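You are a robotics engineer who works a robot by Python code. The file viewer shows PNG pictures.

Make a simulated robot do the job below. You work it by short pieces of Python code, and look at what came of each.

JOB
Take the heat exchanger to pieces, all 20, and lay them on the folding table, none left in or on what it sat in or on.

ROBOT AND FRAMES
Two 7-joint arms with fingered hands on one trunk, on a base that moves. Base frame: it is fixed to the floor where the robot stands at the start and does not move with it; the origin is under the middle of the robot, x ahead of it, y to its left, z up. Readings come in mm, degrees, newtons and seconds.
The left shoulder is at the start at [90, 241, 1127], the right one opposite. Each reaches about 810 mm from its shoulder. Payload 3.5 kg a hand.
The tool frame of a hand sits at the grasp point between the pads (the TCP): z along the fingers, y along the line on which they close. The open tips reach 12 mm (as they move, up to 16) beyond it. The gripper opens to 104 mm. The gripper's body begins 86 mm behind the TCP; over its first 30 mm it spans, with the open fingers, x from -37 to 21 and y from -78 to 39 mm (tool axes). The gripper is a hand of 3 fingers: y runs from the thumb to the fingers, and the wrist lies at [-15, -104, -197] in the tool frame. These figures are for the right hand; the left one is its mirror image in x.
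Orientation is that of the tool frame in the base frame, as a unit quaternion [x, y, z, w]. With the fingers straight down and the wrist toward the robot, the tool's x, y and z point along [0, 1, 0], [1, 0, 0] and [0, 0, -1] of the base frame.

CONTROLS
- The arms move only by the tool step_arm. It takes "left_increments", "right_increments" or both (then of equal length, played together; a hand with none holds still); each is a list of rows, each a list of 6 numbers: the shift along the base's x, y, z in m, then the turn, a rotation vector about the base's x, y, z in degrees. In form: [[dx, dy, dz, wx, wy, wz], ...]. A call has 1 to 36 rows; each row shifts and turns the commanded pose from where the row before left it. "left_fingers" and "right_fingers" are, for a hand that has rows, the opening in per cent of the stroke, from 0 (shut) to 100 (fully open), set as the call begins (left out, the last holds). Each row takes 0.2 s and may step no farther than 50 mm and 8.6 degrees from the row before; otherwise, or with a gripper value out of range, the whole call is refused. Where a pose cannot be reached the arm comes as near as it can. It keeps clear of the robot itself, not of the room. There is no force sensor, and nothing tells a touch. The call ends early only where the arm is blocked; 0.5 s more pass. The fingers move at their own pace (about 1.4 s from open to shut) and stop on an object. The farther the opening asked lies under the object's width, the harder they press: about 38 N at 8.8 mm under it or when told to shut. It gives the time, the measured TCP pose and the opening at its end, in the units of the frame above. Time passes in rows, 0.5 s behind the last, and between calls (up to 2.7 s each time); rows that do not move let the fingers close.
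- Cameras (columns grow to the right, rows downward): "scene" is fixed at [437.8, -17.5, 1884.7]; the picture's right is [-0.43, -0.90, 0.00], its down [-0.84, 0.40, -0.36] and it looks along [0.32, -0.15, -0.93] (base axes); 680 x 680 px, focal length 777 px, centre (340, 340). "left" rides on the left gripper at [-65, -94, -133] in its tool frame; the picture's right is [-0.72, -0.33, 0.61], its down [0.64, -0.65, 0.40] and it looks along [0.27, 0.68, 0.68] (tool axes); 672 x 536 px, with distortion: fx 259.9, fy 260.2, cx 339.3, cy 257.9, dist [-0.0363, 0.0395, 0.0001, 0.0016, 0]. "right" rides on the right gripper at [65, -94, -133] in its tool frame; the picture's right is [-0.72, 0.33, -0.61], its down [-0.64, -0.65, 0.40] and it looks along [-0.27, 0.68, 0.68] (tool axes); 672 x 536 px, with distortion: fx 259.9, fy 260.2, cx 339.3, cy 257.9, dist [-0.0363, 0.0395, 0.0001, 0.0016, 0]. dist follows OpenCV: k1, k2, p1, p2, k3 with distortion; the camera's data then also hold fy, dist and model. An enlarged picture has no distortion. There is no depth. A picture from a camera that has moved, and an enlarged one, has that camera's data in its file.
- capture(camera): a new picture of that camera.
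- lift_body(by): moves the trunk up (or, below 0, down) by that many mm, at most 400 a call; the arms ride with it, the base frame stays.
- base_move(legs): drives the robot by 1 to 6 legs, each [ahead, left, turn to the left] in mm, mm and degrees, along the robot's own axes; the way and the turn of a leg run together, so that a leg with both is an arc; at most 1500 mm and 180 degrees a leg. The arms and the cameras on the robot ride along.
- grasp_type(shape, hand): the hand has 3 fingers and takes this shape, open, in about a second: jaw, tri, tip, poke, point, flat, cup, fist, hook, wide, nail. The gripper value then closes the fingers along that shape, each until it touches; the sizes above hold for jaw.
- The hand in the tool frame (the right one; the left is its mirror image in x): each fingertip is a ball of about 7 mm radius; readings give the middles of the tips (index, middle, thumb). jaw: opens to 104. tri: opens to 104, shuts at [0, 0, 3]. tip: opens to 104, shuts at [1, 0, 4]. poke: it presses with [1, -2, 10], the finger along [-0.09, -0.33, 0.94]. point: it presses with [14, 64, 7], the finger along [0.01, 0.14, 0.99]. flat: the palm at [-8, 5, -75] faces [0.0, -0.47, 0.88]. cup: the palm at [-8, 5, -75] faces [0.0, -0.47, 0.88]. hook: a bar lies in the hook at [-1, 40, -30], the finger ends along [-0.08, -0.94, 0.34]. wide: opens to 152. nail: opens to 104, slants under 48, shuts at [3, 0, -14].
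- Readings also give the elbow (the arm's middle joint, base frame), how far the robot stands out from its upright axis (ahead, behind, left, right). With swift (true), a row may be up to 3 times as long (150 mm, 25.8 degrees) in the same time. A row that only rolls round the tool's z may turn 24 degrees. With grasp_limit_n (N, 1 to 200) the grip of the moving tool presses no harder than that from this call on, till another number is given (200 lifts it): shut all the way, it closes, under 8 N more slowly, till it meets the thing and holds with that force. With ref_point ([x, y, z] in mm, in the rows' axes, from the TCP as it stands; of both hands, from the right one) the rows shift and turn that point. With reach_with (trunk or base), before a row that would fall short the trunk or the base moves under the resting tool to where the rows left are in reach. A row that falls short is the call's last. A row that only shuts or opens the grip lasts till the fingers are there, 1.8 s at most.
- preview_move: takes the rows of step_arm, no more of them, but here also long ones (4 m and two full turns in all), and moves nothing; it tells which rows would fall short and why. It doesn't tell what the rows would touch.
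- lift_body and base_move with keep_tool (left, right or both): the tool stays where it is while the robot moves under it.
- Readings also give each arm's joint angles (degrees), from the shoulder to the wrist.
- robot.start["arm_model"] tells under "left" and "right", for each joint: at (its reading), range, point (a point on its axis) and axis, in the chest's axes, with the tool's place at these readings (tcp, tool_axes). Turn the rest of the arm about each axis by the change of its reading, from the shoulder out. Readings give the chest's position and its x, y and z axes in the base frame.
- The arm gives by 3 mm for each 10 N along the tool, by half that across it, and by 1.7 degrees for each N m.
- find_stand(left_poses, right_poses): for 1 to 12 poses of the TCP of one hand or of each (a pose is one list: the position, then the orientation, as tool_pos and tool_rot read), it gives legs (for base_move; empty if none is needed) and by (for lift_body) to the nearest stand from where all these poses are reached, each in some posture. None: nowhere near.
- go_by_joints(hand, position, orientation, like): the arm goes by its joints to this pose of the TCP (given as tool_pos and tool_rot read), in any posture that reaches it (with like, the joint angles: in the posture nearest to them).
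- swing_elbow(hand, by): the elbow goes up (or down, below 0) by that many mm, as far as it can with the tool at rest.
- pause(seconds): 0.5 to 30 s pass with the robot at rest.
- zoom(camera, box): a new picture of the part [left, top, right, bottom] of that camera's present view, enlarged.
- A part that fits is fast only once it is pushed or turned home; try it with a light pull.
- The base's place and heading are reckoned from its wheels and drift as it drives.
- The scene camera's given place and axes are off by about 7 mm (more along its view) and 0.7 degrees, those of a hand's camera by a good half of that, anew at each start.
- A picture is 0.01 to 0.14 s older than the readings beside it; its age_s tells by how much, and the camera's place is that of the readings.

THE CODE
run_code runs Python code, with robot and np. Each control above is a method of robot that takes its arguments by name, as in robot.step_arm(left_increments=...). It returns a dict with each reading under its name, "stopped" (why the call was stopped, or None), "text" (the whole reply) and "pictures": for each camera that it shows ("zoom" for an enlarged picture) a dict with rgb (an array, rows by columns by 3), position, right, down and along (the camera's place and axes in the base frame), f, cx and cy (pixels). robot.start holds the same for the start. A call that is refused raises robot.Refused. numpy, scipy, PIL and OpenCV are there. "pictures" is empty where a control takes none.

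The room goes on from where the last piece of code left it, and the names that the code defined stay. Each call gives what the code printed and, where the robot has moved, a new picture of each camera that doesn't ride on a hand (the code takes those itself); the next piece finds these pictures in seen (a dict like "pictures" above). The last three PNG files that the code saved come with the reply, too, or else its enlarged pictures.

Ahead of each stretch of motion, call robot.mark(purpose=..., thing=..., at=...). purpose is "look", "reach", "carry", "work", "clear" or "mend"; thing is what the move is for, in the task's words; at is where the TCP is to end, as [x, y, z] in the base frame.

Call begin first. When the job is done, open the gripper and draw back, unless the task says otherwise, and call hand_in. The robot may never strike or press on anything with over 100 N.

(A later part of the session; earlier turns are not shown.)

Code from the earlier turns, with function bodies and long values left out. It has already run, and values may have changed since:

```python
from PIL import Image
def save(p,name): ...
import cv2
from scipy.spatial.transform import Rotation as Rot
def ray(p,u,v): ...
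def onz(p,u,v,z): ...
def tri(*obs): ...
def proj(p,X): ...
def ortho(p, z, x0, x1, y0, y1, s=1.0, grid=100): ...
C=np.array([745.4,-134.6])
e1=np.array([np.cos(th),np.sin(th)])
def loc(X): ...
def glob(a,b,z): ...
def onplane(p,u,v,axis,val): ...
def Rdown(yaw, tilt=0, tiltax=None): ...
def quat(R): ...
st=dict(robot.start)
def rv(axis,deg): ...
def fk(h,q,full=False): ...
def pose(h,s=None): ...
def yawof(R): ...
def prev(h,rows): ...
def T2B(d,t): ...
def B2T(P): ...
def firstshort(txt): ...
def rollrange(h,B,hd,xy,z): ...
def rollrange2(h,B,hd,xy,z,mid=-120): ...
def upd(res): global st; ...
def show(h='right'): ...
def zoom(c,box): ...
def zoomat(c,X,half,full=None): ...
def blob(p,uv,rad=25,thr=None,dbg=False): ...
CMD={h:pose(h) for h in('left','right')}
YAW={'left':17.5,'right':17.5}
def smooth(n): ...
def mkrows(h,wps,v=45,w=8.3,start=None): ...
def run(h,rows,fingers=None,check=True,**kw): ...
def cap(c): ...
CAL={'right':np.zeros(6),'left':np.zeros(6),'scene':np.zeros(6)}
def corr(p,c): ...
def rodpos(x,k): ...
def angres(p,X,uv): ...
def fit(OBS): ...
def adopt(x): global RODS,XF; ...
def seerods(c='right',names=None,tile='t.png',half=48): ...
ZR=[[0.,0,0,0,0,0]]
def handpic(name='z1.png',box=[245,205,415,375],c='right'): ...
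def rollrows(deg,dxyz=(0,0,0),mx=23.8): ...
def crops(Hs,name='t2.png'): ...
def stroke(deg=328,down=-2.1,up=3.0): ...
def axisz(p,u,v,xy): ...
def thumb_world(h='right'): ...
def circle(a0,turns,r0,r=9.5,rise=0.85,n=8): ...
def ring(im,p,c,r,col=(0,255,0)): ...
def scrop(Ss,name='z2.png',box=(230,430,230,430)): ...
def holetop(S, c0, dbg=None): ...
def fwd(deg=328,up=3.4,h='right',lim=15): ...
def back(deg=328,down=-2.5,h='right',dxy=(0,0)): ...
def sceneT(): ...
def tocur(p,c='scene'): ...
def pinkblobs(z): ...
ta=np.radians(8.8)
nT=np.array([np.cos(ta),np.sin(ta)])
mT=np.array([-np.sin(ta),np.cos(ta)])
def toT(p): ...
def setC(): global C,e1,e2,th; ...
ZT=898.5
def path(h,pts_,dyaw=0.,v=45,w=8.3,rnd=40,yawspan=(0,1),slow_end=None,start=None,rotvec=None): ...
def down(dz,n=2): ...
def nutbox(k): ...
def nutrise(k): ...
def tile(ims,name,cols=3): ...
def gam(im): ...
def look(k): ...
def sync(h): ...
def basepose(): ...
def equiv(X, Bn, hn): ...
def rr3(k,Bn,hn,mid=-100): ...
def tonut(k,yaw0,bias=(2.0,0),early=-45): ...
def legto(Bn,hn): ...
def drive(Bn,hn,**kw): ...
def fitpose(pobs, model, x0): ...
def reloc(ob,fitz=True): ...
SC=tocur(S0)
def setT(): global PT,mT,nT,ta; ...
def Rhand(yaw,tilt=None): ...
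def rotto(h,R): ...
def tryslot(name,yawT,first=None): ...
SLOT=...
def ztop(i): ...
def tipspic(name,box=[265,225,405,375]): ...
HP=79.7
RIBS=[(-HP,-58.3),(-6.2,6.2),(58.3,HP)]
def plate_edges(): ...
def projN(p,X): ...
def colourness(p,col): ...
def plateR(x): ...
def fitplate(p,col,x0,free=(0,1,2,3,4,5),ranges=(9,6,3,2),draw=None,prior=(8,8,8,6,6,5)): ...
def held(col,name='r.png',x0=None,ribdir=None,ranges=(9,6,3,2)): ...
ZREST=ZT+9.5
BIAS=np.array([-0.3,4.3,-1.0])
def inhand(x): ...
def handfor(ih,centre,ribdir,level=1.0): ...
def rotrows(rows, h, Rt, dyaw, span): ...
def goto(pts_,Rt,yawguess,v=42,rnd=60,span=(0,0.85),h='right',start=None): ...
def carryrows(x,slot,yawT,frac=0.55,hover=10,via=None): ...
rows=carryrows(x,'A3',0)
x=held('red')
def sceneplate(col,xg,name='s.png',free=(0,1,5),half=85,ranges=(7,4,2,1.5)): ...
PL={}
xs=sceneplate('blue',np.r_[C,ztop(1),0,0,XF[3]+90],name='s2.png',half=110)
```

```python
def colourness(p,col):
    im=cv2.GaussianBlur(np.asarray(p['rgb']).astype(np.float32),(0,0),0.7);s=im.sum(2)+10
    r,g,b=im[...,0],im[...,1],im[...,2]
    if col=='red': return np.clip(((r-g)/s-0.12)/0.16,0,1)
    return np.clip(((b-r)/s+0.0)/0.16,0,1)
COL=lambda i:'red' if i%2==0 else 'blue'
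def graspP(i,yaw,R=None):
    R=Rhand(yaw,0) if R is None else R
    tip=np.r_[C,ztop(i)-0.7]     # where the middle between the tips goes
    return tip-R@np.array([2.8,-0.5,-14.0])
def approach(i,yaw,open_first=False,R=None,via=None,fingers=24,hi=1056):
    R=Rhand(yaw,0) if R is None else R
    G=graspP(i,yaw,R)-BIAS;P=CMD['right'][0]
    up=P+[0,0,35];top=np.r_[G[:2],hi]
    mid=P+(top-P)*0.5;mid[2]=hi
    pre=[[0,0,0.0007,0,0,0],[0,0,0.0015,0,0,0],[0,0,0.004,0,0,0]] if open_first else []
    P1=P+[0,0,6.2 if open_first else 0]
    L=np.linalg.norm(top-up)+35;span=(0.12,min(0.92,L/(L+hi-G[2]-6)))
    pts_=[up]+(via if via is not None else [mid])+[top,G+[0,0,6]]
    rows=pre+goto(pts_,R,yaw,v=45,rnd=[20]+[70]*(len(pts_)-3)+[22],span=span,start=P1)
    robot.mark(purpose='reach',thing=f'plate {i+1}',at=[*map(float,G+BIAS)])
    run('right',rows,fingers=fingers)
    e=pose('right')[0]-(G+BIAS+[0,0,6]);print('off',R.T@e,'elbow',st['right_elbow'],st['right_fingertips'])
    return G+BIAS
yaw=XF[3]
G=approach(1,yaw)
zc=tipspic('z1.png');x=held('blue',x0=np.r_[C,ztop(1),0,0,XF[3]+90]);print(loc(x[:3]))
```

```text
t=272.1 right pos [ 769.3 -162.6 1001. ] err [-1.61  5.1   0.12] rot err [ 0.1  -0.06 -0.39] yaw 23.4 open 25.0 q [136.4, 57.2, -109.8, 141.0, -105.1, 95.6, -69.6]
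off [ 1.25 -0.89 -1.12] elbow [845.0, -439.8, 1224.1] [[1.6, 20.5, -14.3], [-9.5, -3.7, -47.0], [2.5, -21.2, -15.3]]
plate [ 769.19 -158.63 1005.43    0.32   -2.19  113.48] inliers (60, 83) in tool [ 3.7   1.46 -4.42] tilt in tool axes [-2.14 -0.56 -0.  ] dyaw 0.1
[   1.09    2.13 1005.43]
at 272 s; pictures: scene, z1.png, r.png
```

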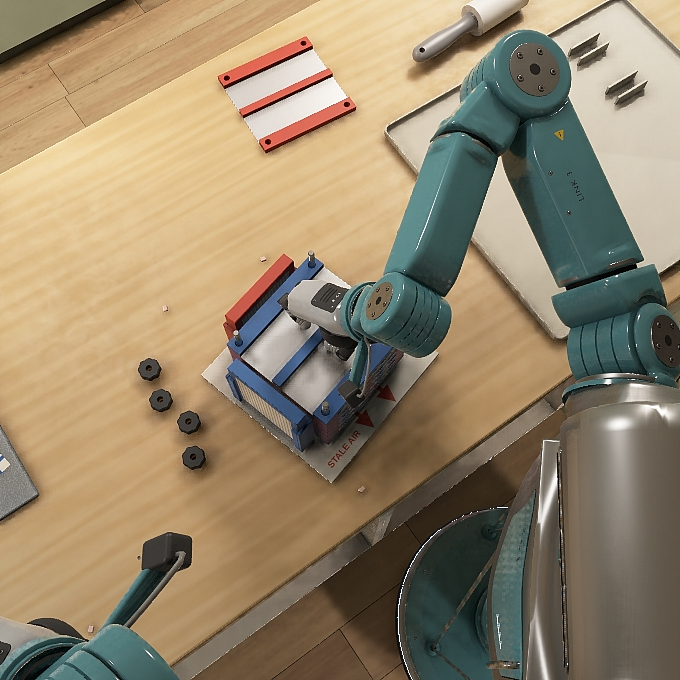

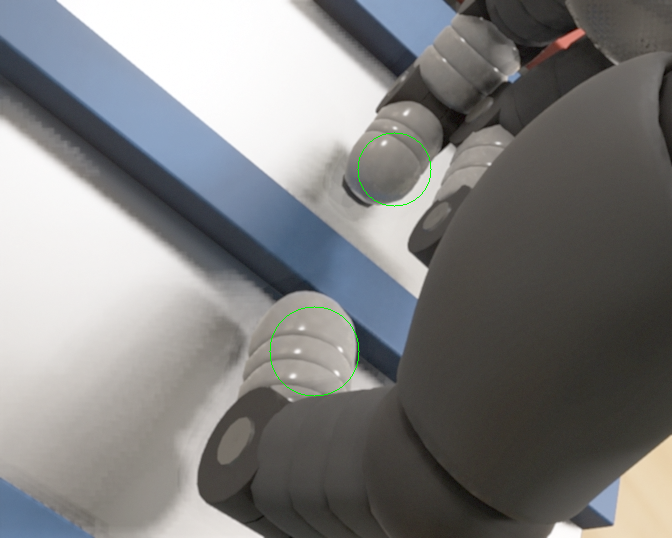

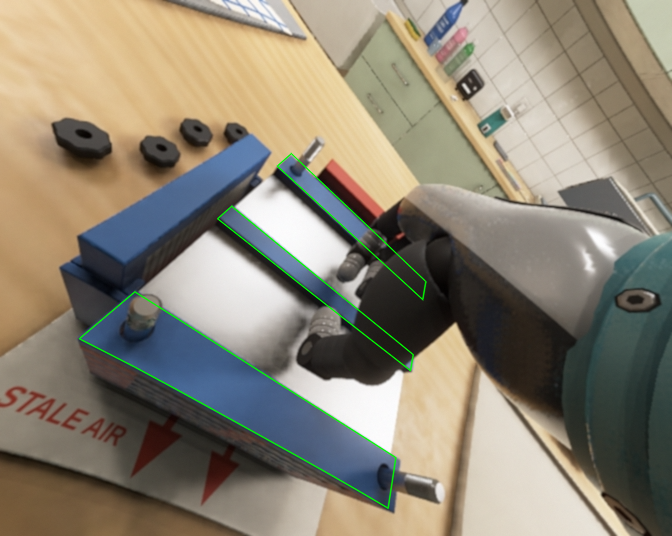

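```python
def held(col,name='r.png',ranges=(8,5,3,2)):
    p=corr(cap('right'),CAL['right']);P,R=pose('right')
    yw=yawof(R);yw+=360*round((YAW['right']-yw)/360)
    x0=np.r_[P+R@np.array([3.2,0,-14.5]),0,0,yw+90]
    im=np.asarray(p['rgb']).astype(np.uint8).copy();r_=fitplate(p,col,x0,draw=im,ranges=ranges,prior=(3,3,0.25,6,6,5));Image.fromarray(im).save(name)
    if r_ is None: return None
    x=r_[0];print('plate',x,'inl',r_[1:],'in tool',R.T@(x[:3]-P),'tilt(tool)',(R.T@np.r_[x[3:5],0])[:2],'dyaw %.1f'%(x[5]-yw-90),'open',st['right_opening'])
    return x
def grab(i,G,slot,lim=15,stop=None):
    P=pose('right')[0];d=G-P;d[2]-=2.5
    run('right',[[d[0]/1000,d[1]/1000,d[2]*0.5/1000,0,0,0],[0,0,d[2]*0.5/1000,0,0,0]])
    print('at contact',pose('right')[1].T@(pose('right')[0]-G))
    robot.mark(purpose='carry',thing=f'plate {i+1}',at=[*map(float,T2B(*SLOT[slot])),893])
    H=(stop or 1058)-BIAS[2]-CMD['right'][0][2]-12;n=int(np.ceil(H/16))
    rows=ZR*2+[[0,0,0.004,0,0,0],[0,0,0.008,0,0,0]]+[[0,0,H/n/1000,0,0,0]]*n
    run('right',rows,fingers=0,grasp_limit_n=lim)
    return held(COL(i))
x=grab(1,G,'B2')
```

```text
t=272.9 right pos [ 772.4 -163.   993.6] err [0.18 5.49 2.34] rot err [ 0.29 -0.19 -0.39] yaw 23.4 open 25.6 q [135.2, 58.0, -110.6, 141.4, -107.2, 95.0, -69.5]
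at contact [-0.34  1.8   0.29]
t=275.0 right pos [ 773.4 -163.  1057.8] err [ 1.18  5.49 -1.2 ] rot err [ 0.19 -0.13 -0.39] yaw 23.4 open 0.1 q [141.9, 57.5, -103.2, 135.9, -95.9, 99.7, -76.8]
plate [ 786.06 -161.5  1072.3    -7.34   17.56  113.91] inl (31, 31) in tool [ -3.53  12.29 -14.47] tilt(tool) [19.03  0.11] dyaw 0.9 open 0.1
at 275 s; pictures: scene, r.png
```

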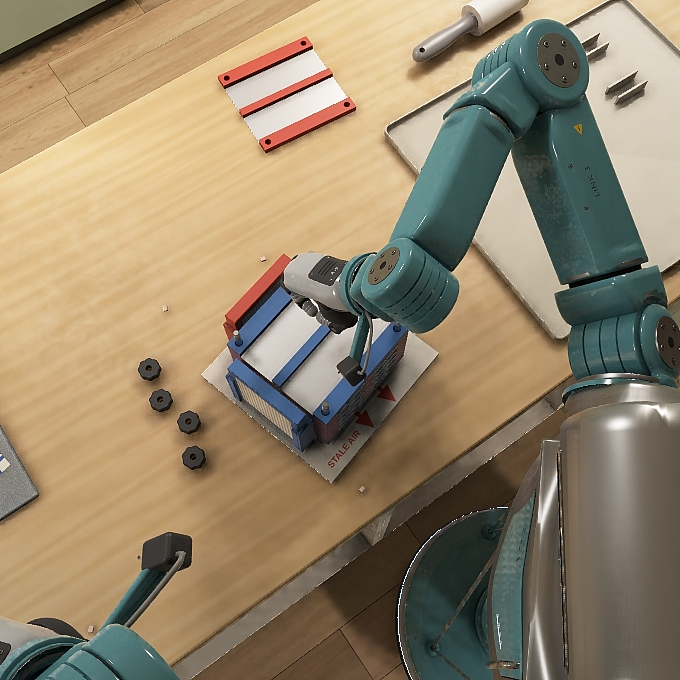

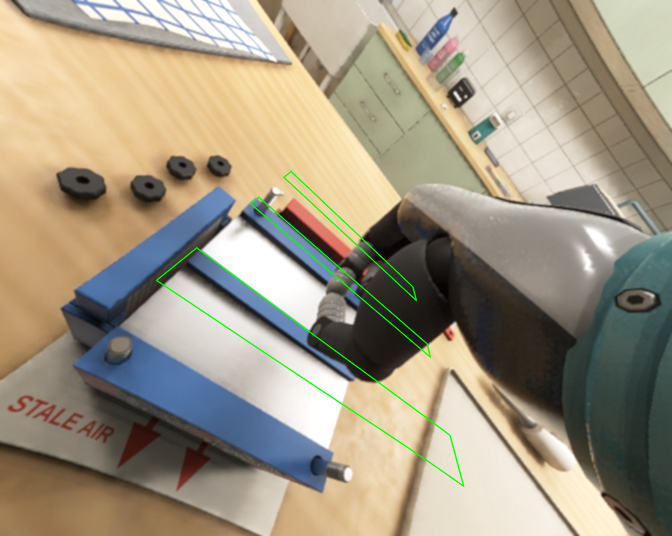

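```python
robot.mark(purpose='mend',thing='plate 2',at=[*map(float,G)])
BIAS=np.array([0.3,5.0,-0.5])
Gc=G-BIAS
rows=[[0,0,-0.003,0,0,0]]*2+path('right',[[*Gc[:2],1025],Gc+[0,0,4]],v=15,rnd=5,start=CMD['right'][0]-[0,0,6])
run('right',rows,fingers=24)
def touch(G,press=2.5):
    P=pose('right')[0];d=G-P;dz=G[2]-BIAS[2]-press-CMD['right'][0][2]
    run('right',[[d[0]/1000,d[1]/1000,dz*0.5/1000,0,0,0],[0,0,dz*0.5/1000,0,0,0]])
    print('at contact',pose('right')[1].T@(pose('right')[0]-G),st['right_opening'])
touch(G)
run('right',ZR*4,fingers=0,grasp_limit_n=15,check=False);print(st['right_fingertips'])
zc=tipspic('z1.png')
```

```text
t=276.8 right pos [ 769.7 -167.5  996.5] err [-0.61  0.9  -1.88] rot err [ 0.13 -0.22 -0.39] yaw 23.4 open 24.6 q [134.5, 58.1, -109.1, 141.7, -106.5, 96.1, -69.6]
t=277.7 right pos [ 772.3 -161.1  992.2] err [1.08 3.19 0.32] rot err [ 0.45 -0.16 -0.54] yaw 23.4 open 25.0 q [133.5, 57.5, -109.5, 141.0, -107.9, 95.5, -69.3]
at contact [1.45 2.44 1.7 ] 25.0
t=279.1 right pos [ 773.8 -160.3  993.5] err [2.58 3.99 1.62] rot err [ 0.48 -0.31 -0.54] yaw 23.4 open 12.0 q [133.6, 57.5, -109.5, 140.9, -108.0, 95.5, -69.3]
[[4.0, 7.7, -13.4], [-9.6, -4.5, -47.4], [2.5, -19.0, -15.1]]
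at 279 s; pictures: scene, z1.png
```

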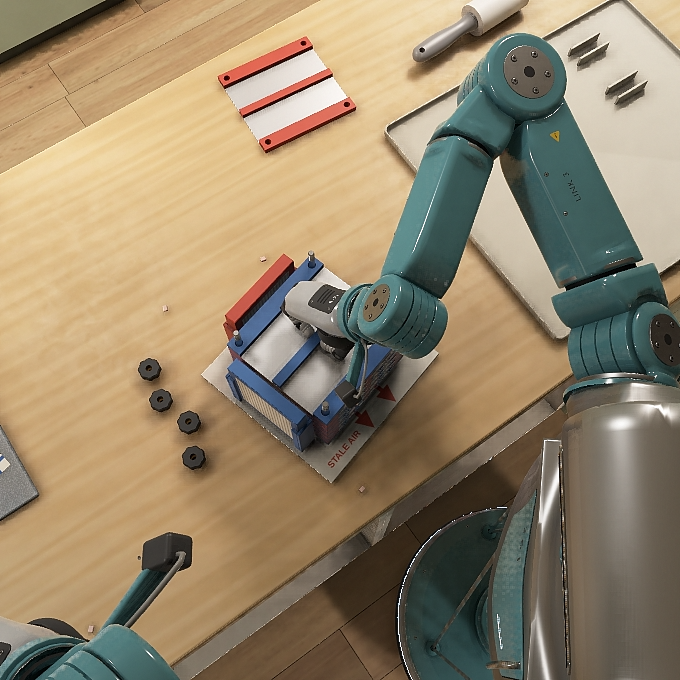

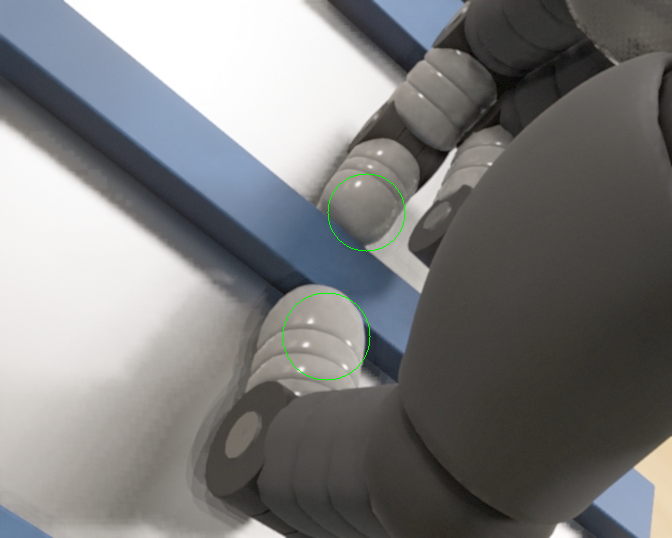

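```python
robot.mark(purpose='carry',thing='plate 2',at=[*map(float,T2B(*SLOT['B2'])),893])
d=-1.5*e1/1000
run('right',[[d[0],d[1],0.004,0,0,0],[0,0,0.008,0,0,0],[0,0,0.008,0,0,0]]);print(st['right_fingertips'])
x=held('blue');zc=tipspic('z1.png')
```

```text
t=280.2 right pos [ 770.5 -160.1 1007.5] err [ 0.66  4.79 -4.38] rot err [-0.06 -0.1  -0.23] yaw 23.4 open 4.6 q [135.2, 57.2, -107.6, 140.1, -104.6, 96.6, -70.7]
[[3.5, 8.8, -11.2], [-8.2, -3.6, -55.8], [1.7, -13.7, -14.8]]
plate [ 767.56 -159.28 1020.04   -1.32   -1.86  113.74] inl (60, 74) in tool [  1.89  -2.37 -12.54] tilt(tool) [-1.19 -1.95] dyaw 0.6 open 4.6
at 280 s; pictures: scene, r.png, z1.png
```

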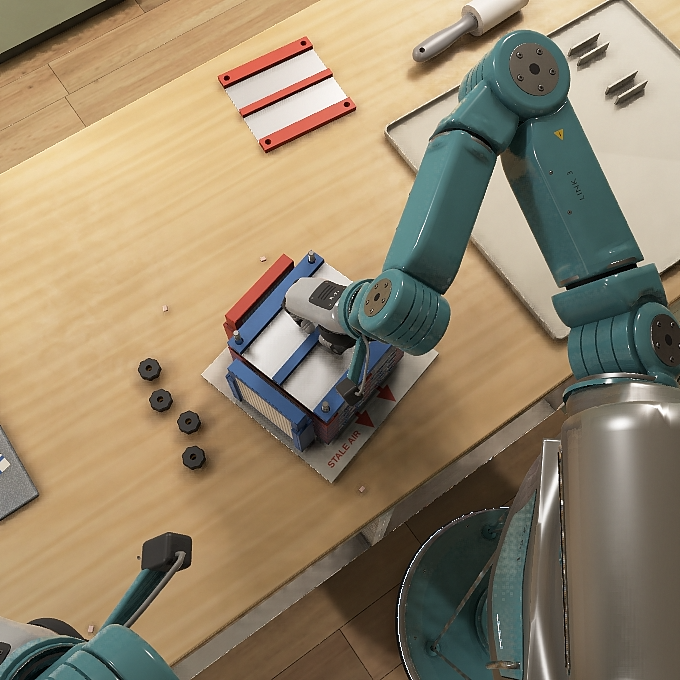

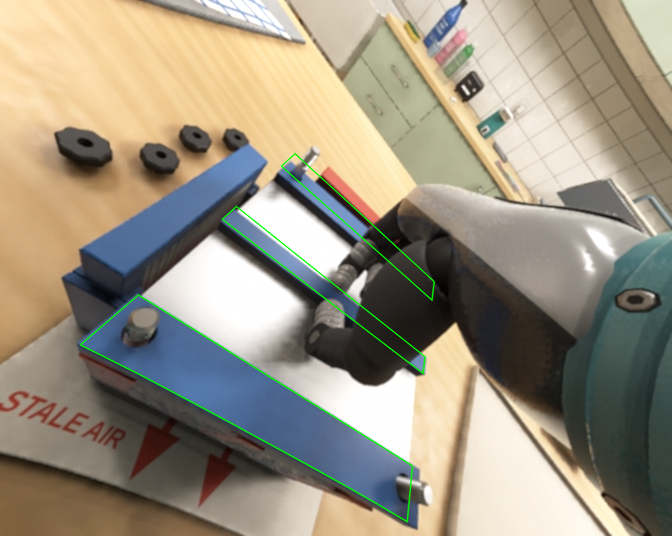

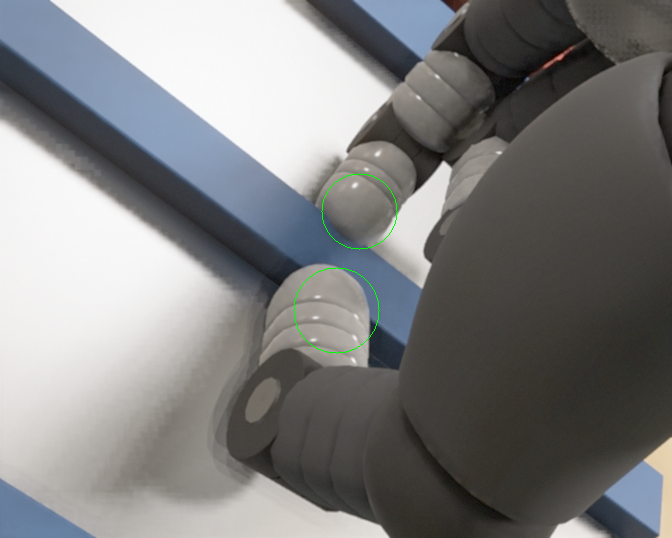

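```python
def held(col,name='r.png',ranges=(6,4,3,2)):
    p=corr(cap('right'),CAL['right']);P,R=pose('right')
    yw=yawof(R);yw+=360*round((YAW['right']-yw)/360);best=None
    for tx in (-4,0,4,8):
      for ty in (-5,0,5):
        tw=R@np.array([tx,ty,0.])+np.degrees(Rot.from_matrix(R@Rdown(yw).T).as_rotvec())
        x0=np.r_[P+R@np.array([3.2,0,-14.0]),tw[0],tw[1],yw+90]
        import io,contextlib
        with contextlib.redirect_stdout(io.StringIO()): r_=fitplate(p,col,x0,ranges=ranges,prior=(3,3,0.5,8,8,5))
        if r_ is not None and (best is None or r_[1]>best[1]): best=r_
    im=np.asarray(p['rgb']).astype(np.uint8).copy()
    if best is None: Image.fromarray(im).save(name);print('no plate');return None
    x=best[0];R2=plateR(x)
    for y0,y1 in RIBS:
        pts_=np.array([[a,y0,0] for a in np.linspace(-HP,HP,9)]+[[a,y1,0] for a in np.linspace(HP,-HP,9)])
        cv2.polylines(im,[np.round(projN(p,x[:3]+pts_@R2.T)*8).astype(np.int32)],True,(0,255,0),1,cv2.LINE_AA,3)
    Image.fromarray(im).save(name)
    print('plate',x,'inl',best[1:],'in tool',R.T@(x[:3]-P),'tilt(tool)',(R.T@np.r_[x[3:5],0])[:2],'dyaw %.1f'%(x[5]-yw-90),'open',st['right_opening'])
    return x
x=held('blue','z2.png')
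run('right',[[0,0,0.011,0,0,0]]*4);print(st['right_fingertips'])
x=held('blue');zc=tipspic('z1.png')
```

```text
plate [ 768.31 -160.19 1017.49   -3.06   -0.83  113.61] inl (66, 77) in tool [ 0.76 -2.04 -9.99] tilt(tool) [ 0.44 -3.14] dyaw 0.4 open 4.6
t=281.5 right pos [ 770.  -161.4 1053.4] err [ 0.16  3.49 -2.48] rot err [ 0.16  0.03 -0.39] yaw 23.4 open 4.2 q [141.3, 56.4, -104.0, 136.0, -96.4, 99.0, -75.4]
[[3.5, 8.8, -11.2], [-7.6, -2.2, -59.6], [2.7, -15.0, -14.5]]
plate [ 767.65 -159.59 1064.6    -3.25   -0.01  108.06] inl (67, 81) in tool [  2.61  -1.45 -11.2 ] tilt(tool) [ 1.26 -3.  ] dyaw -4.9 open 4.2
at 281 s; pictures: scene, z2.png, r.png, z1.png
```

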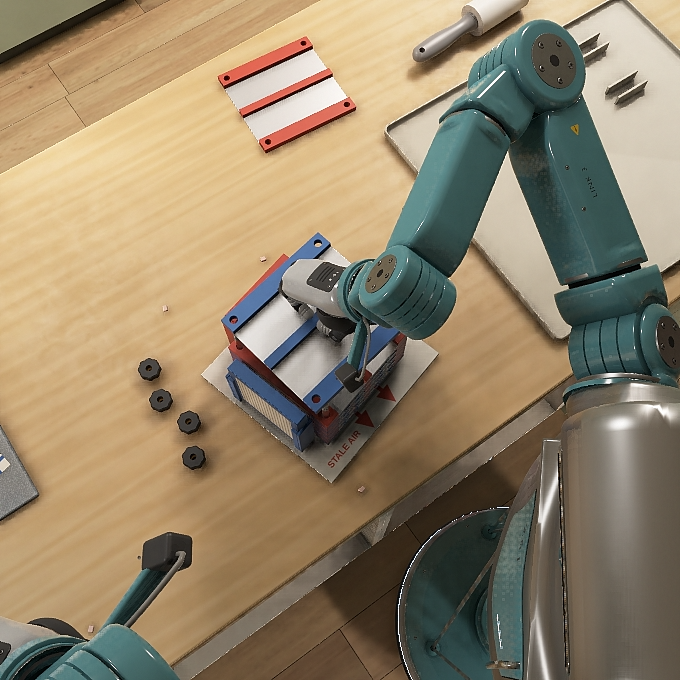

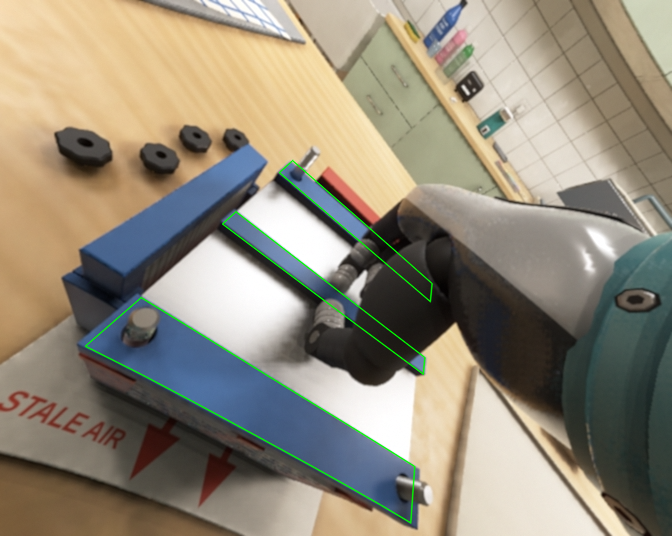

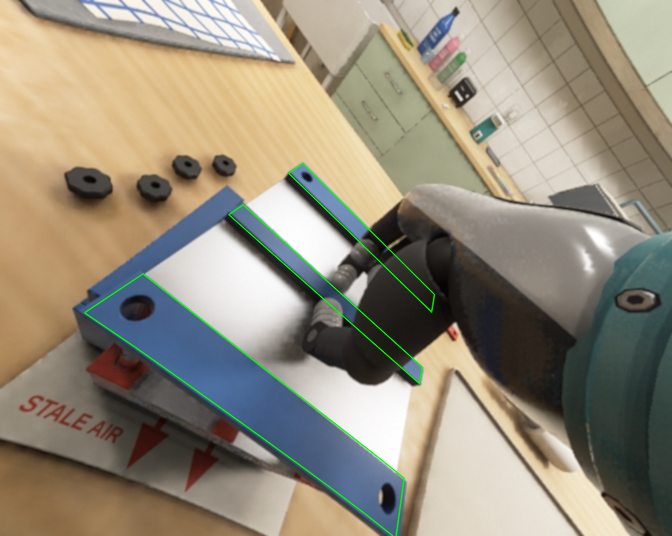

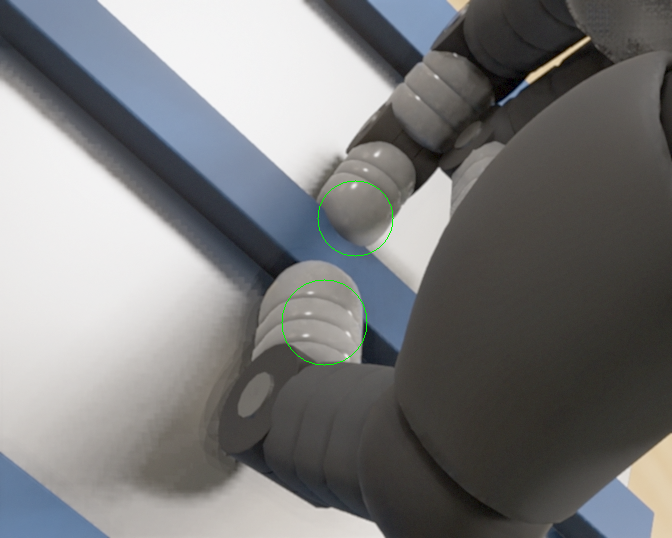

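```python
SLOT['B2']=(609,-54)
BIAS=np.array([0.8,3.8,-2.5])
rows=carryrows(x,'B2',-1.5,hover=11);print(len(rows))
run('right',rows);print(st['right_elbow'],st['right_fingertips'])
x=held('blue');print('T',B2T(x[:2]),x[5]-np.degrees(ta)-90)
xs=sceneplate('blue',x,half=110)
```

```text
12
t=284.3 right pos [1173.  -144.5  909.5] err [ 2.36  4.38 -0.71] rot err [-0.1  -0.06 -0.26] yaw 10.8 open 3.8 q [106.3, 48.1, -110.2, 42.4, -100.7, 50.3, -132.5]
[856.6, -370.3, 1139.3] [[3.6, 7.6, -11.6], [-7.6, -2.2, -59.6], [2.7, -15.0, -14.5]]
plate [1170.94 -142.72  919.56   -0.41   -0.87   98.  ] inl (68, 85) in tool [ 2.66 -1.47 -9.97] tilt(tool) [-0.78 -0.56] dyaw -2.5 open 3.8
T [610.63 -53.48] 0.6303721560498303
scene: T [610.32 -56.45] z 919.6 rot 0.4 (47, 67)
at 284 s; pictures: scene, r.png, s.png
```

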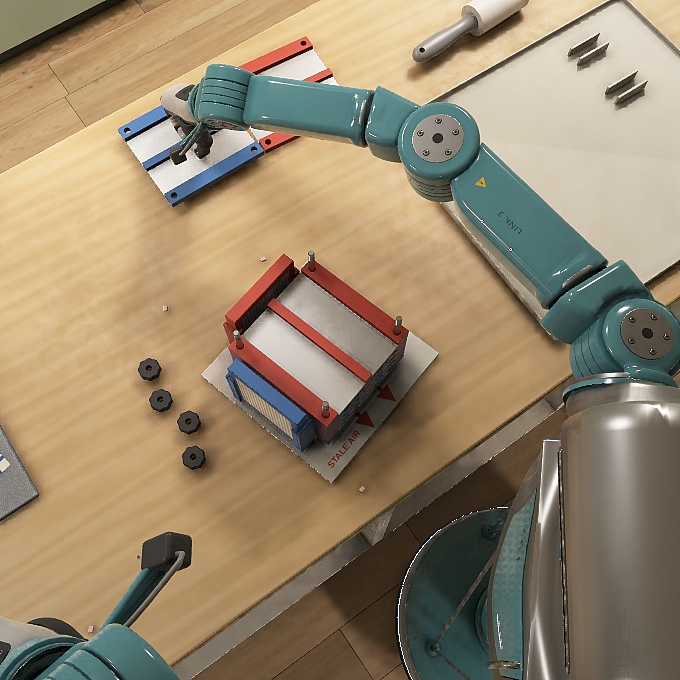

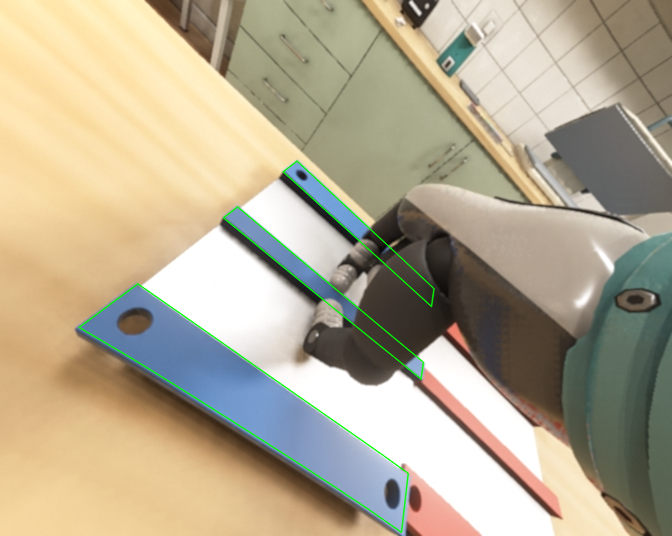

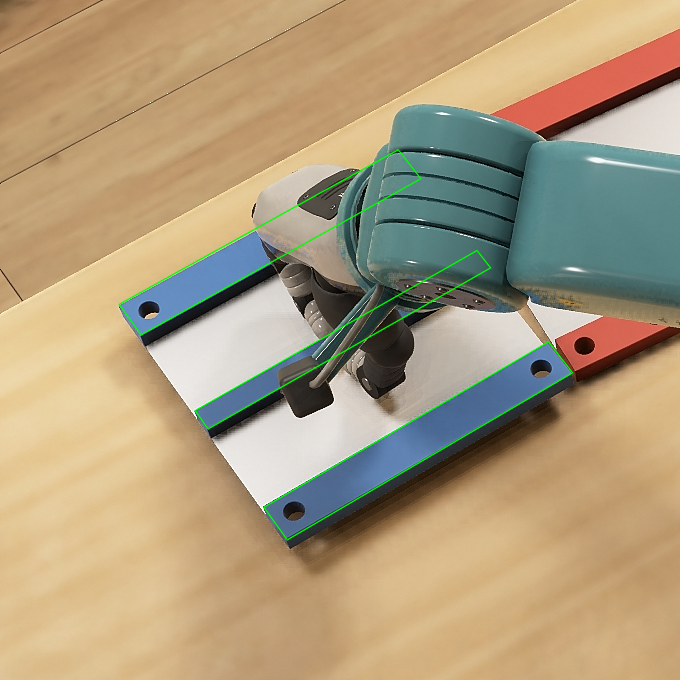

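```python
def setdown(x,dT=(0,0),extra=0.5,dyaw=0):
    d=(dT[0]*nT+dT[1]*mT)/1000;dz=(ZREST-x[2]-extra)/1000
    run('right',[[d[0],d[1],dz*0.55,0,0,dyaw],[0,0,dz*0.45,0,0,0]])
setdown(x,(0,2.5))
xs=sceneplate('blue',np.r_[x[:2],ZREST,0,0,x[5]],name='s.png',half=110)
robot.mark(purpose='clear',thing='plate 2',at=[*map(float,CMD['right'][0][:2]),940])
run('right',[[0,0,0.0005,0,0,0]]*3,fingers=24,check=False)
BIAS=np.array([0.0,4.3,-1.0])
G=approach(2,XF[3]-90)
PL['B2']=sceneplate('blue',xs,name='s2.png',half=110);zc=tipspic('z1.png')
```

```text
t=285.1 right pos [1171.2 -141.8  901.2] err [0.88 4.6  3.04] rot err [-0.15 -0.31 -0.34] yaw 10.8 open 4.5 q [105.2, 47.8, -110.4, 42.6, -101.3, 49.2, -131.1]
scene: T [609.46 -53.82] z 908.0 rot 4.2 (22, 37)
t=287.1 right pos [1171.7 -141.8  900. ] err [1.38 4.6  0.34] rot err [-0.1  -0.06 -0.26] yaw 10.8 open 30.8 q [105.1, 47.6, -110.2, 42.1, -101.0, 49.3, -131.6]
t=290.1 right pos [ 765.2 -165.3  988.2] err [-1.47  1.6  -3.16] rot err [ 0.05 -0.22 -0.21] yaw -66.6 open 26.9 q [138.0, 30.7, -125.2, 108.7, -61.3, 105.6, 3.4]
off [-2.42  1.9   2.16] elbow [802.0, -322.5, 1275.1] [[2.4, 19.8, -13.4], [-7.8, -4.4, -47.8], [1.3, -20.7, -14.8]]
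scene: T [613.43 -53.96] z 908.0 rot 8.0 (39, 88)
at 290 s; pictures: scene, s.png, s2.png, z1.png
```

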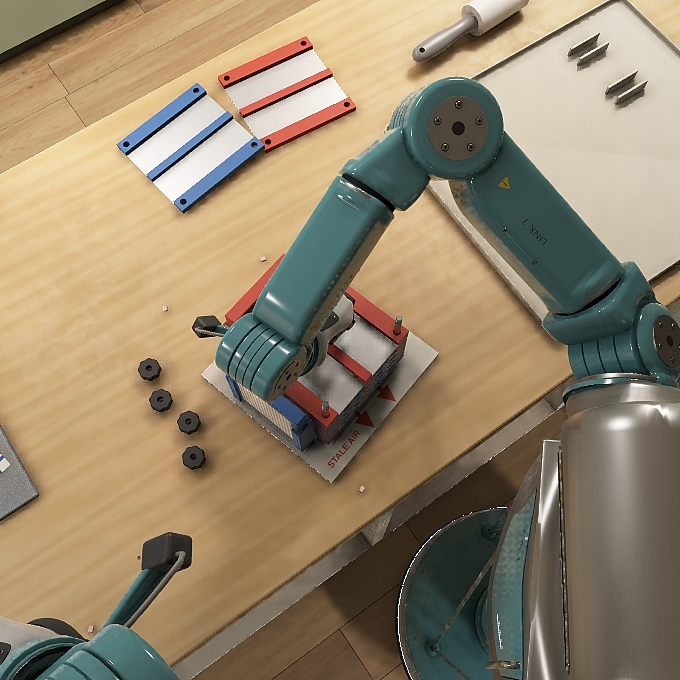

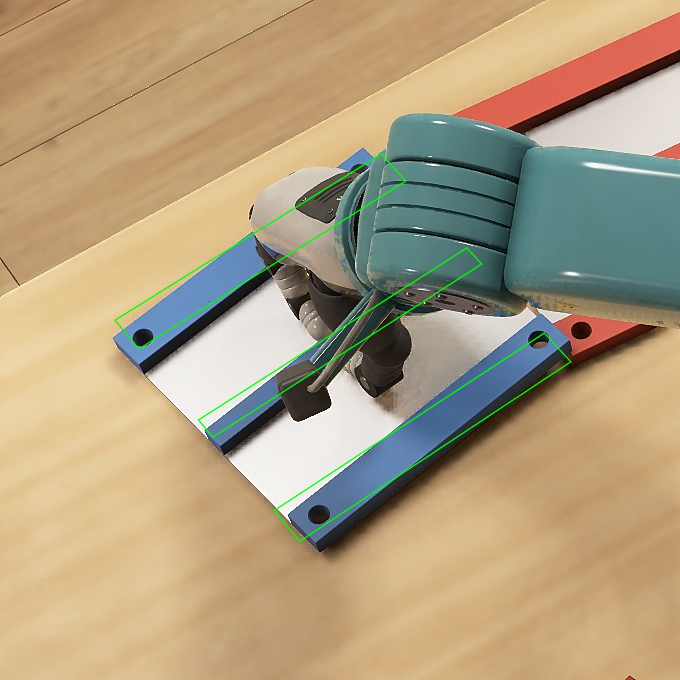

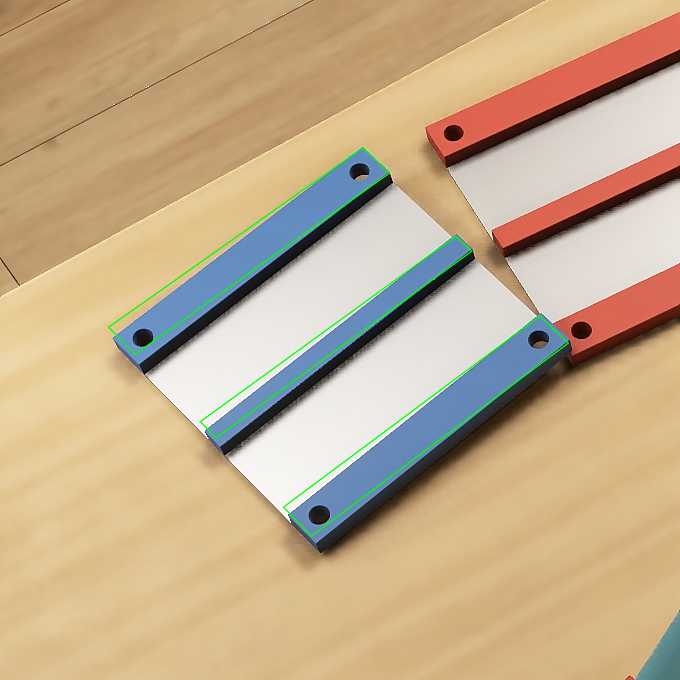

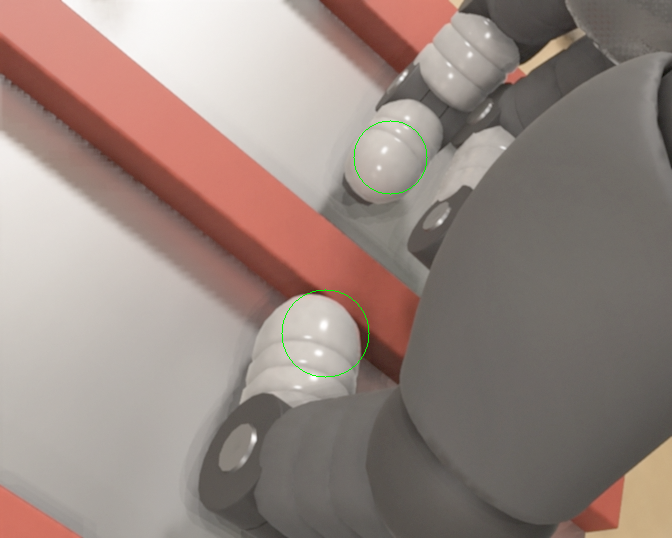

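```python
BIAS=np.array([-0.8,3.0,-1.8])
touch(G,press=2.0)
run('right',ZR*5,fingers=0,grasp_limit_n=7,check=False);print(st['right_fingertips'])
zc=tipspic('z1.png')
robot.mark(purpose='carry',thing='plate 3',at=[*map(float,T2B(*SLOT['A2'])),893])
run('right',[[0,0,0.004,0,0,0],[0,0,0.008,0,0,0],[0,0,0.008,0,0,0]]);print(st['right_fingertips'])
x=held('red');zc=tipspic('z2.png')
```

```text
t=291.0 right pos [ 767.7 -160.8  984.7] err [-0.43  3.39  0.54] rot err [-0.09 -0.14 -0.32] yaw -66.6 open 26.9 q [137.1, 30.5, -125.5, 107.9, -62.0, 105.2, 2.9]
at contact [ 1.65 -1.25 -0.34] 26.9
t=292.4 right pos [ 768.  -160.3  984.4] err [-0.13  3.89  0.24] rot err [-0.09 -0.14 -0.21] yaw -66.6 open 11.7 q [137.1, 30.5, -125.5, 107.8, -62.1, 105.2, 2.9]
[[3.3, 12.0, -14.6], [-7.6, -2.4, -57.7], [2.3, -13.2, -15.9]]
t=293.4 right pos [ 767.2 -160.7 1003.4] err [-0.93  3.49 -0.76] rot err [-0.    0.   -0.21] yaw -66.6 open 10.7 q [139.0, 30.9, -124.2, 107.0, -60.6, 107.6, 1.8]
[[3.8, 12.3, -14.2], [-7.9, -1.7, -58.7], [2.3, -13.2, -15.9]]
plate [ 768.83 -159.97 1016.69    2.54    1.03   23.85] inl (81, 97) in tool [  1.78  -0.03 -13.29] tilt(tool) [2.74 0.05] dyaw 0.7 open 10.7
at 294 s; pictures: scene, z1.png, r.png, z2.png
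```

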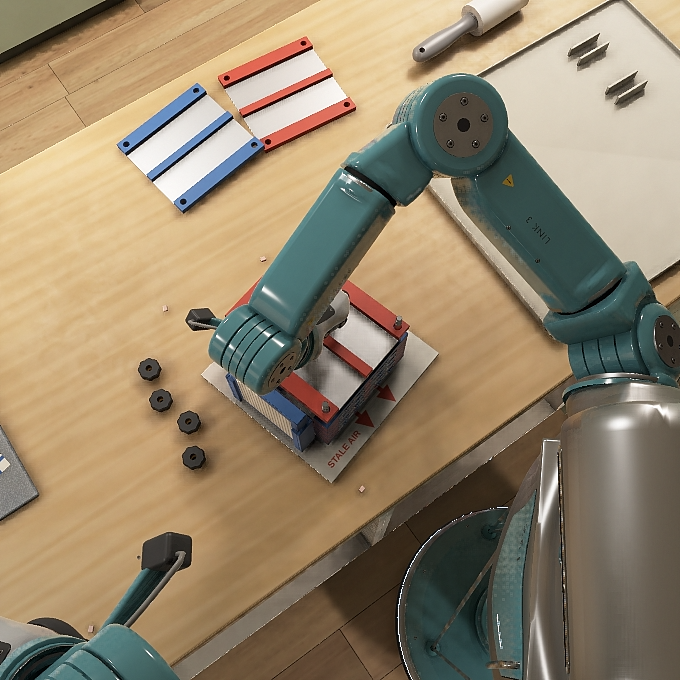

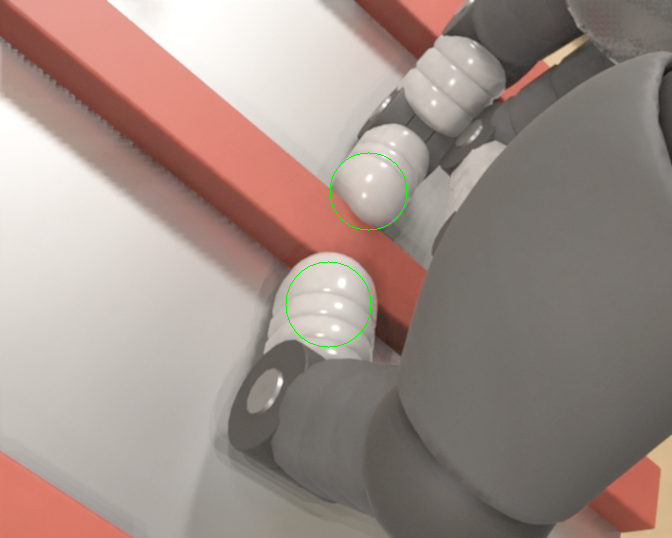

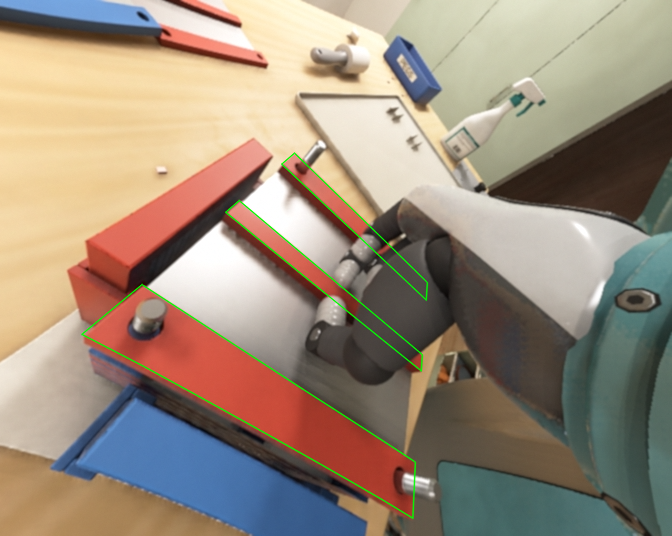

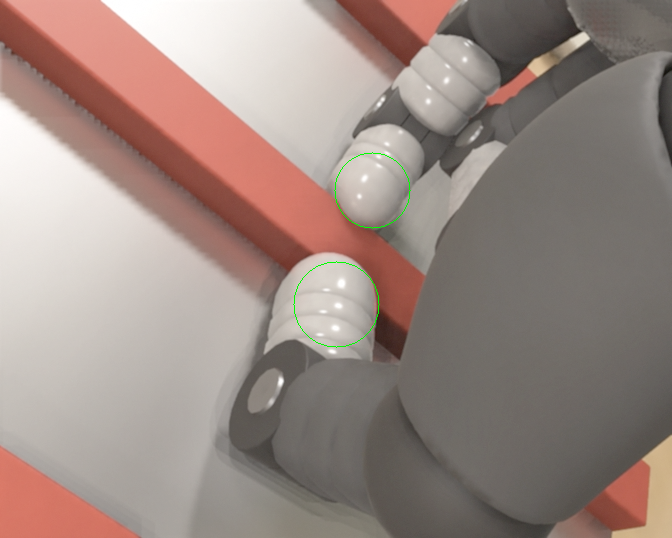

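```python
run('right',[[0,0,0.0135,0,0,0]]*4)
x=held('red','z1.png')
assert x is not None and 6<st['right_opening']<16
SLOT['A2']=(430,-217)
BIAS=np.array([0.5,3.8,-1.5])
def carryrows(x,slot,yawT,hover=11,yawspan=(0,0.85),clear=205):
    ih=inhand(x);yaw=np.degrees(ta)+yawT
    Pt,Rt=handfor(ih,np.r_[T2B(*SLOT[slot]),ZREST+hover],yaw+90);Pt=Pt-BIAS;P=CMD['right'][0]
    L=np.linalg.norm((Pt-P)[:2]);frac=min(1.0,clear/L)
    mid=P+(Pt-P)*frac;mid[2]=P[2]
    near=Pt+[0,0,35]
    if frac>0.9: mid[:2]=Pt[:2];return goto([mid,Pt],Rt,yaw,rnd=[35],span=yawspan)
    return goto([mid,near,Pt],Rt,yaw,rnd=[45,25],span=yawspan)
rows=carryrows(x,'A2',0,clear=250);print(len(rows))
run('right',rows);print(st['right_elbow'],st['right_fingertips'])
x=held('red');print('T',B2T(x[:2]),x[5]-np.degrees(ta)-90)
xs=sceneplate('red',x,half=110)
```

```text
t=294.8 right pos [ 769.3 -160.4 1055.5] err [ 1.17  3.79 -2.66] rot err [-0.    0.   -0.21] yaw -66.6 open 0.1 q [143.9, 30.5, -122.1, 102.9, -57.0, 113.9, -1.8]
plate [ 772.52 -170.48 1069.52   16.55   12.38   16.72] inl (24, 34) in tool [ -1.01  10.53 -14.02] tilt(tool) [20.09 -4.87] dyaw -6.5 open 0.1
Traceback (most recent call last):
  File "code100", line 4, in <module>
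    assert x is not None and 6<st['right_opening']<16
           ^^^^^^^^^^^^^^^^^^^^^^^^^^^^^^^^^^^^^^^^^^
AssertionError
at 295 s; pictures: scene, z1.png
```

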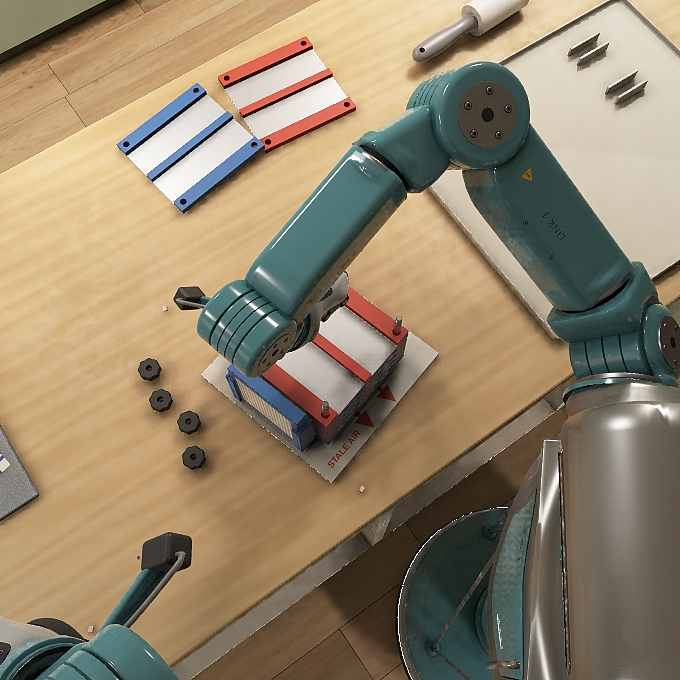

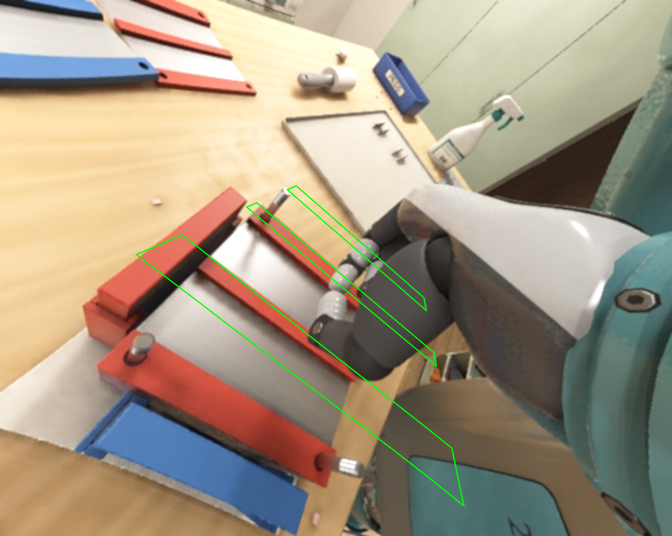

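```python
xs=sceneplate('red',np.r_[C,ztop(2),0,0,XF[3]],name='s2.png',half=110,free=(0,1,2,3,4,5));print(loc(xs[:3]),xs)
z=tocur(zoom('scene',[100,60,290,230]));best=None
for tx in (-4,0,4):
  for ty in (-4,0,4):
    x0=np.r_[T2B(609,-54),ZREST+3,tx,ty,np.degrees(ta)+100]
    r_=fitplate(z,'blue',x0,ranges=(7,4,2,1.5),prior=(8,8,2,6,6,6))
    if r_ and (best is None or r_[1]>best[1]): best=r_
im=np.asarray(z['rgb']).astype(np.uint8).copy();r_=fitplate(z,'blue',best[0],ranges=(2,),draw=im);Image.fromarray(im).save('s.png')
xb=r_[0];print(xb,r_[1:],B2T(xb[:2]),xb[5]-np.degrees(ta)-90)
print([(B2T(c[:2]),round(c[2],1)) for c in xb[:3]+np.array([[HP,HP,0],[HP,-HP,0],[-HP,-HP,0],[-HP,HP,0]])@plateR(xb).T])
```

```text
scene: T [213.58 -22.26] z 983.8 rot 15.5 (90, 90)
[  3.14  -3.15 983.81] [ 773.17 -162.67  983.81   -2.39    0.05   22.85]
[1172.17 -143.13  906.96   -2.83   -0.24  105.79] (98, 103) [611.8  -54.04] 8.427411136259849
[(array([521.28,  13.04]), np.float64(903.8)), (array([678.96,  36.36]), np.float64(902.3)), (array([ 702.33, -121.13]), np.float64(910.1)), (array([ 544.65, -144.45]), np.float64(911.6))]
at 295 s; pictures: s2.png, s.png
```

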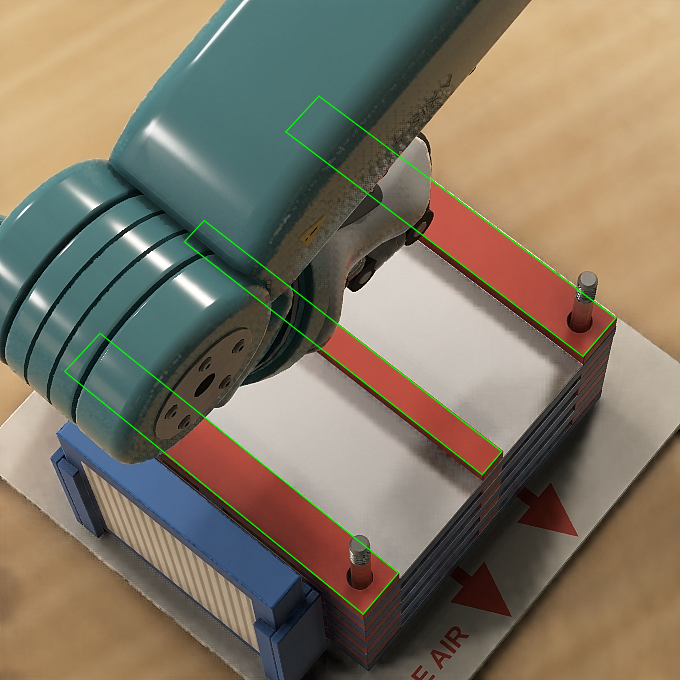

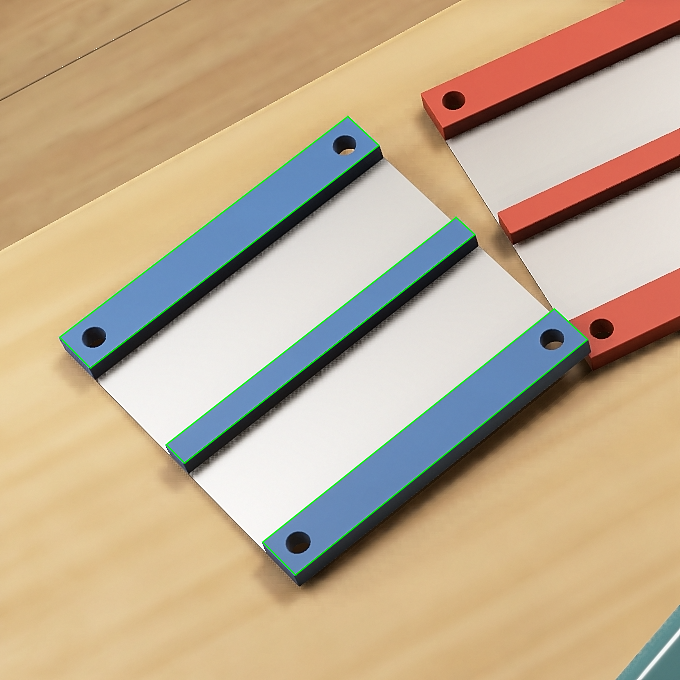

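```python
robot.mark(purpose='mend',thing='plate 2',at=[*map(float,T2B(571,-58)),916])
res=upd(robot.grasp_type(shape='jaw',hand='right'))
RHP=np.array([[1,0,0],[0,-1,0],[0,0,-1.]])       # tool axes in the plate frame
def widegrasp(x,dx=0.,tilt=0.):
    Rp=plateR(x);R=Rp@RHP@Rot.from_euler('x',tilt,degrees=True).as_matrix()
    fing=x[:3]+Rp@np.array([dx,-6.2-7,-0.8])      # where the finger tips' middle goes when shut
    return fing-R@np.array([-2.2,50,3.7]),R
xb2=xb.copy();o,d=ray(z,*proj(z,xb[:3]));xb2[:3]=o+d*(912.7-o[2])/d[2];xb2[3:5]=np.array([-3.4,-0.3]);print(B2T(xb2[:2]))
G,R=widegrasp(xb2)
BIAS=np.array([1.2,4.3,-1.0]);Gc=G-BIAS;P=CMD['right'][0]
mid=P+(Gc-P)*0.6;mid[2]=1056
rows=goto([mid,Gc+[0,0,45],Gc+[0,0,12]],R,16,rnd=[50,20])
run('right',rows,fingers=96);print(st['right_fingertips'],R.T@(pose('right')[0]-G))
Rw=cap('right');save(Rw,'r.png');handpic('z1.png',[215,205,415,445])
p=corr(Rw,CAL['right']);im=np.asarray(p['rgb']).astype(np.uint8).copy();r_=fitplate(p,'blue',xb2,draw=im,prior=(5,5,1,2,2,3));Image.fromarray(im).save('r.png');print(r_,xb2)
```

```text
[607.78 -52.81]
t=298.7 right pos [1133.2 -153.2  928.2] err [ 2.4   1.24 -0.67] rot err [ 0.15  0.17 -0.27] yaw 15.8 open 96.7 q [117.7, 52.1, -122.3, 59.5, -101.9, 55.7, -128.1]
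[[6.3, 55.5, 3.6], [-10.7, 57.2, 4.4], [-0.1, -58.1, 1.9]] [ -3.99   0.19 -12.12]
(array([1171.52, -139.46,  908.75,   -4.02,   -1.07,  105.8 ]), 59, 79) [1168.02 -142.42  912.7    -3.4    -0.3   105.79]
at 299 s; pictures: scene, z1.png, r.png
```

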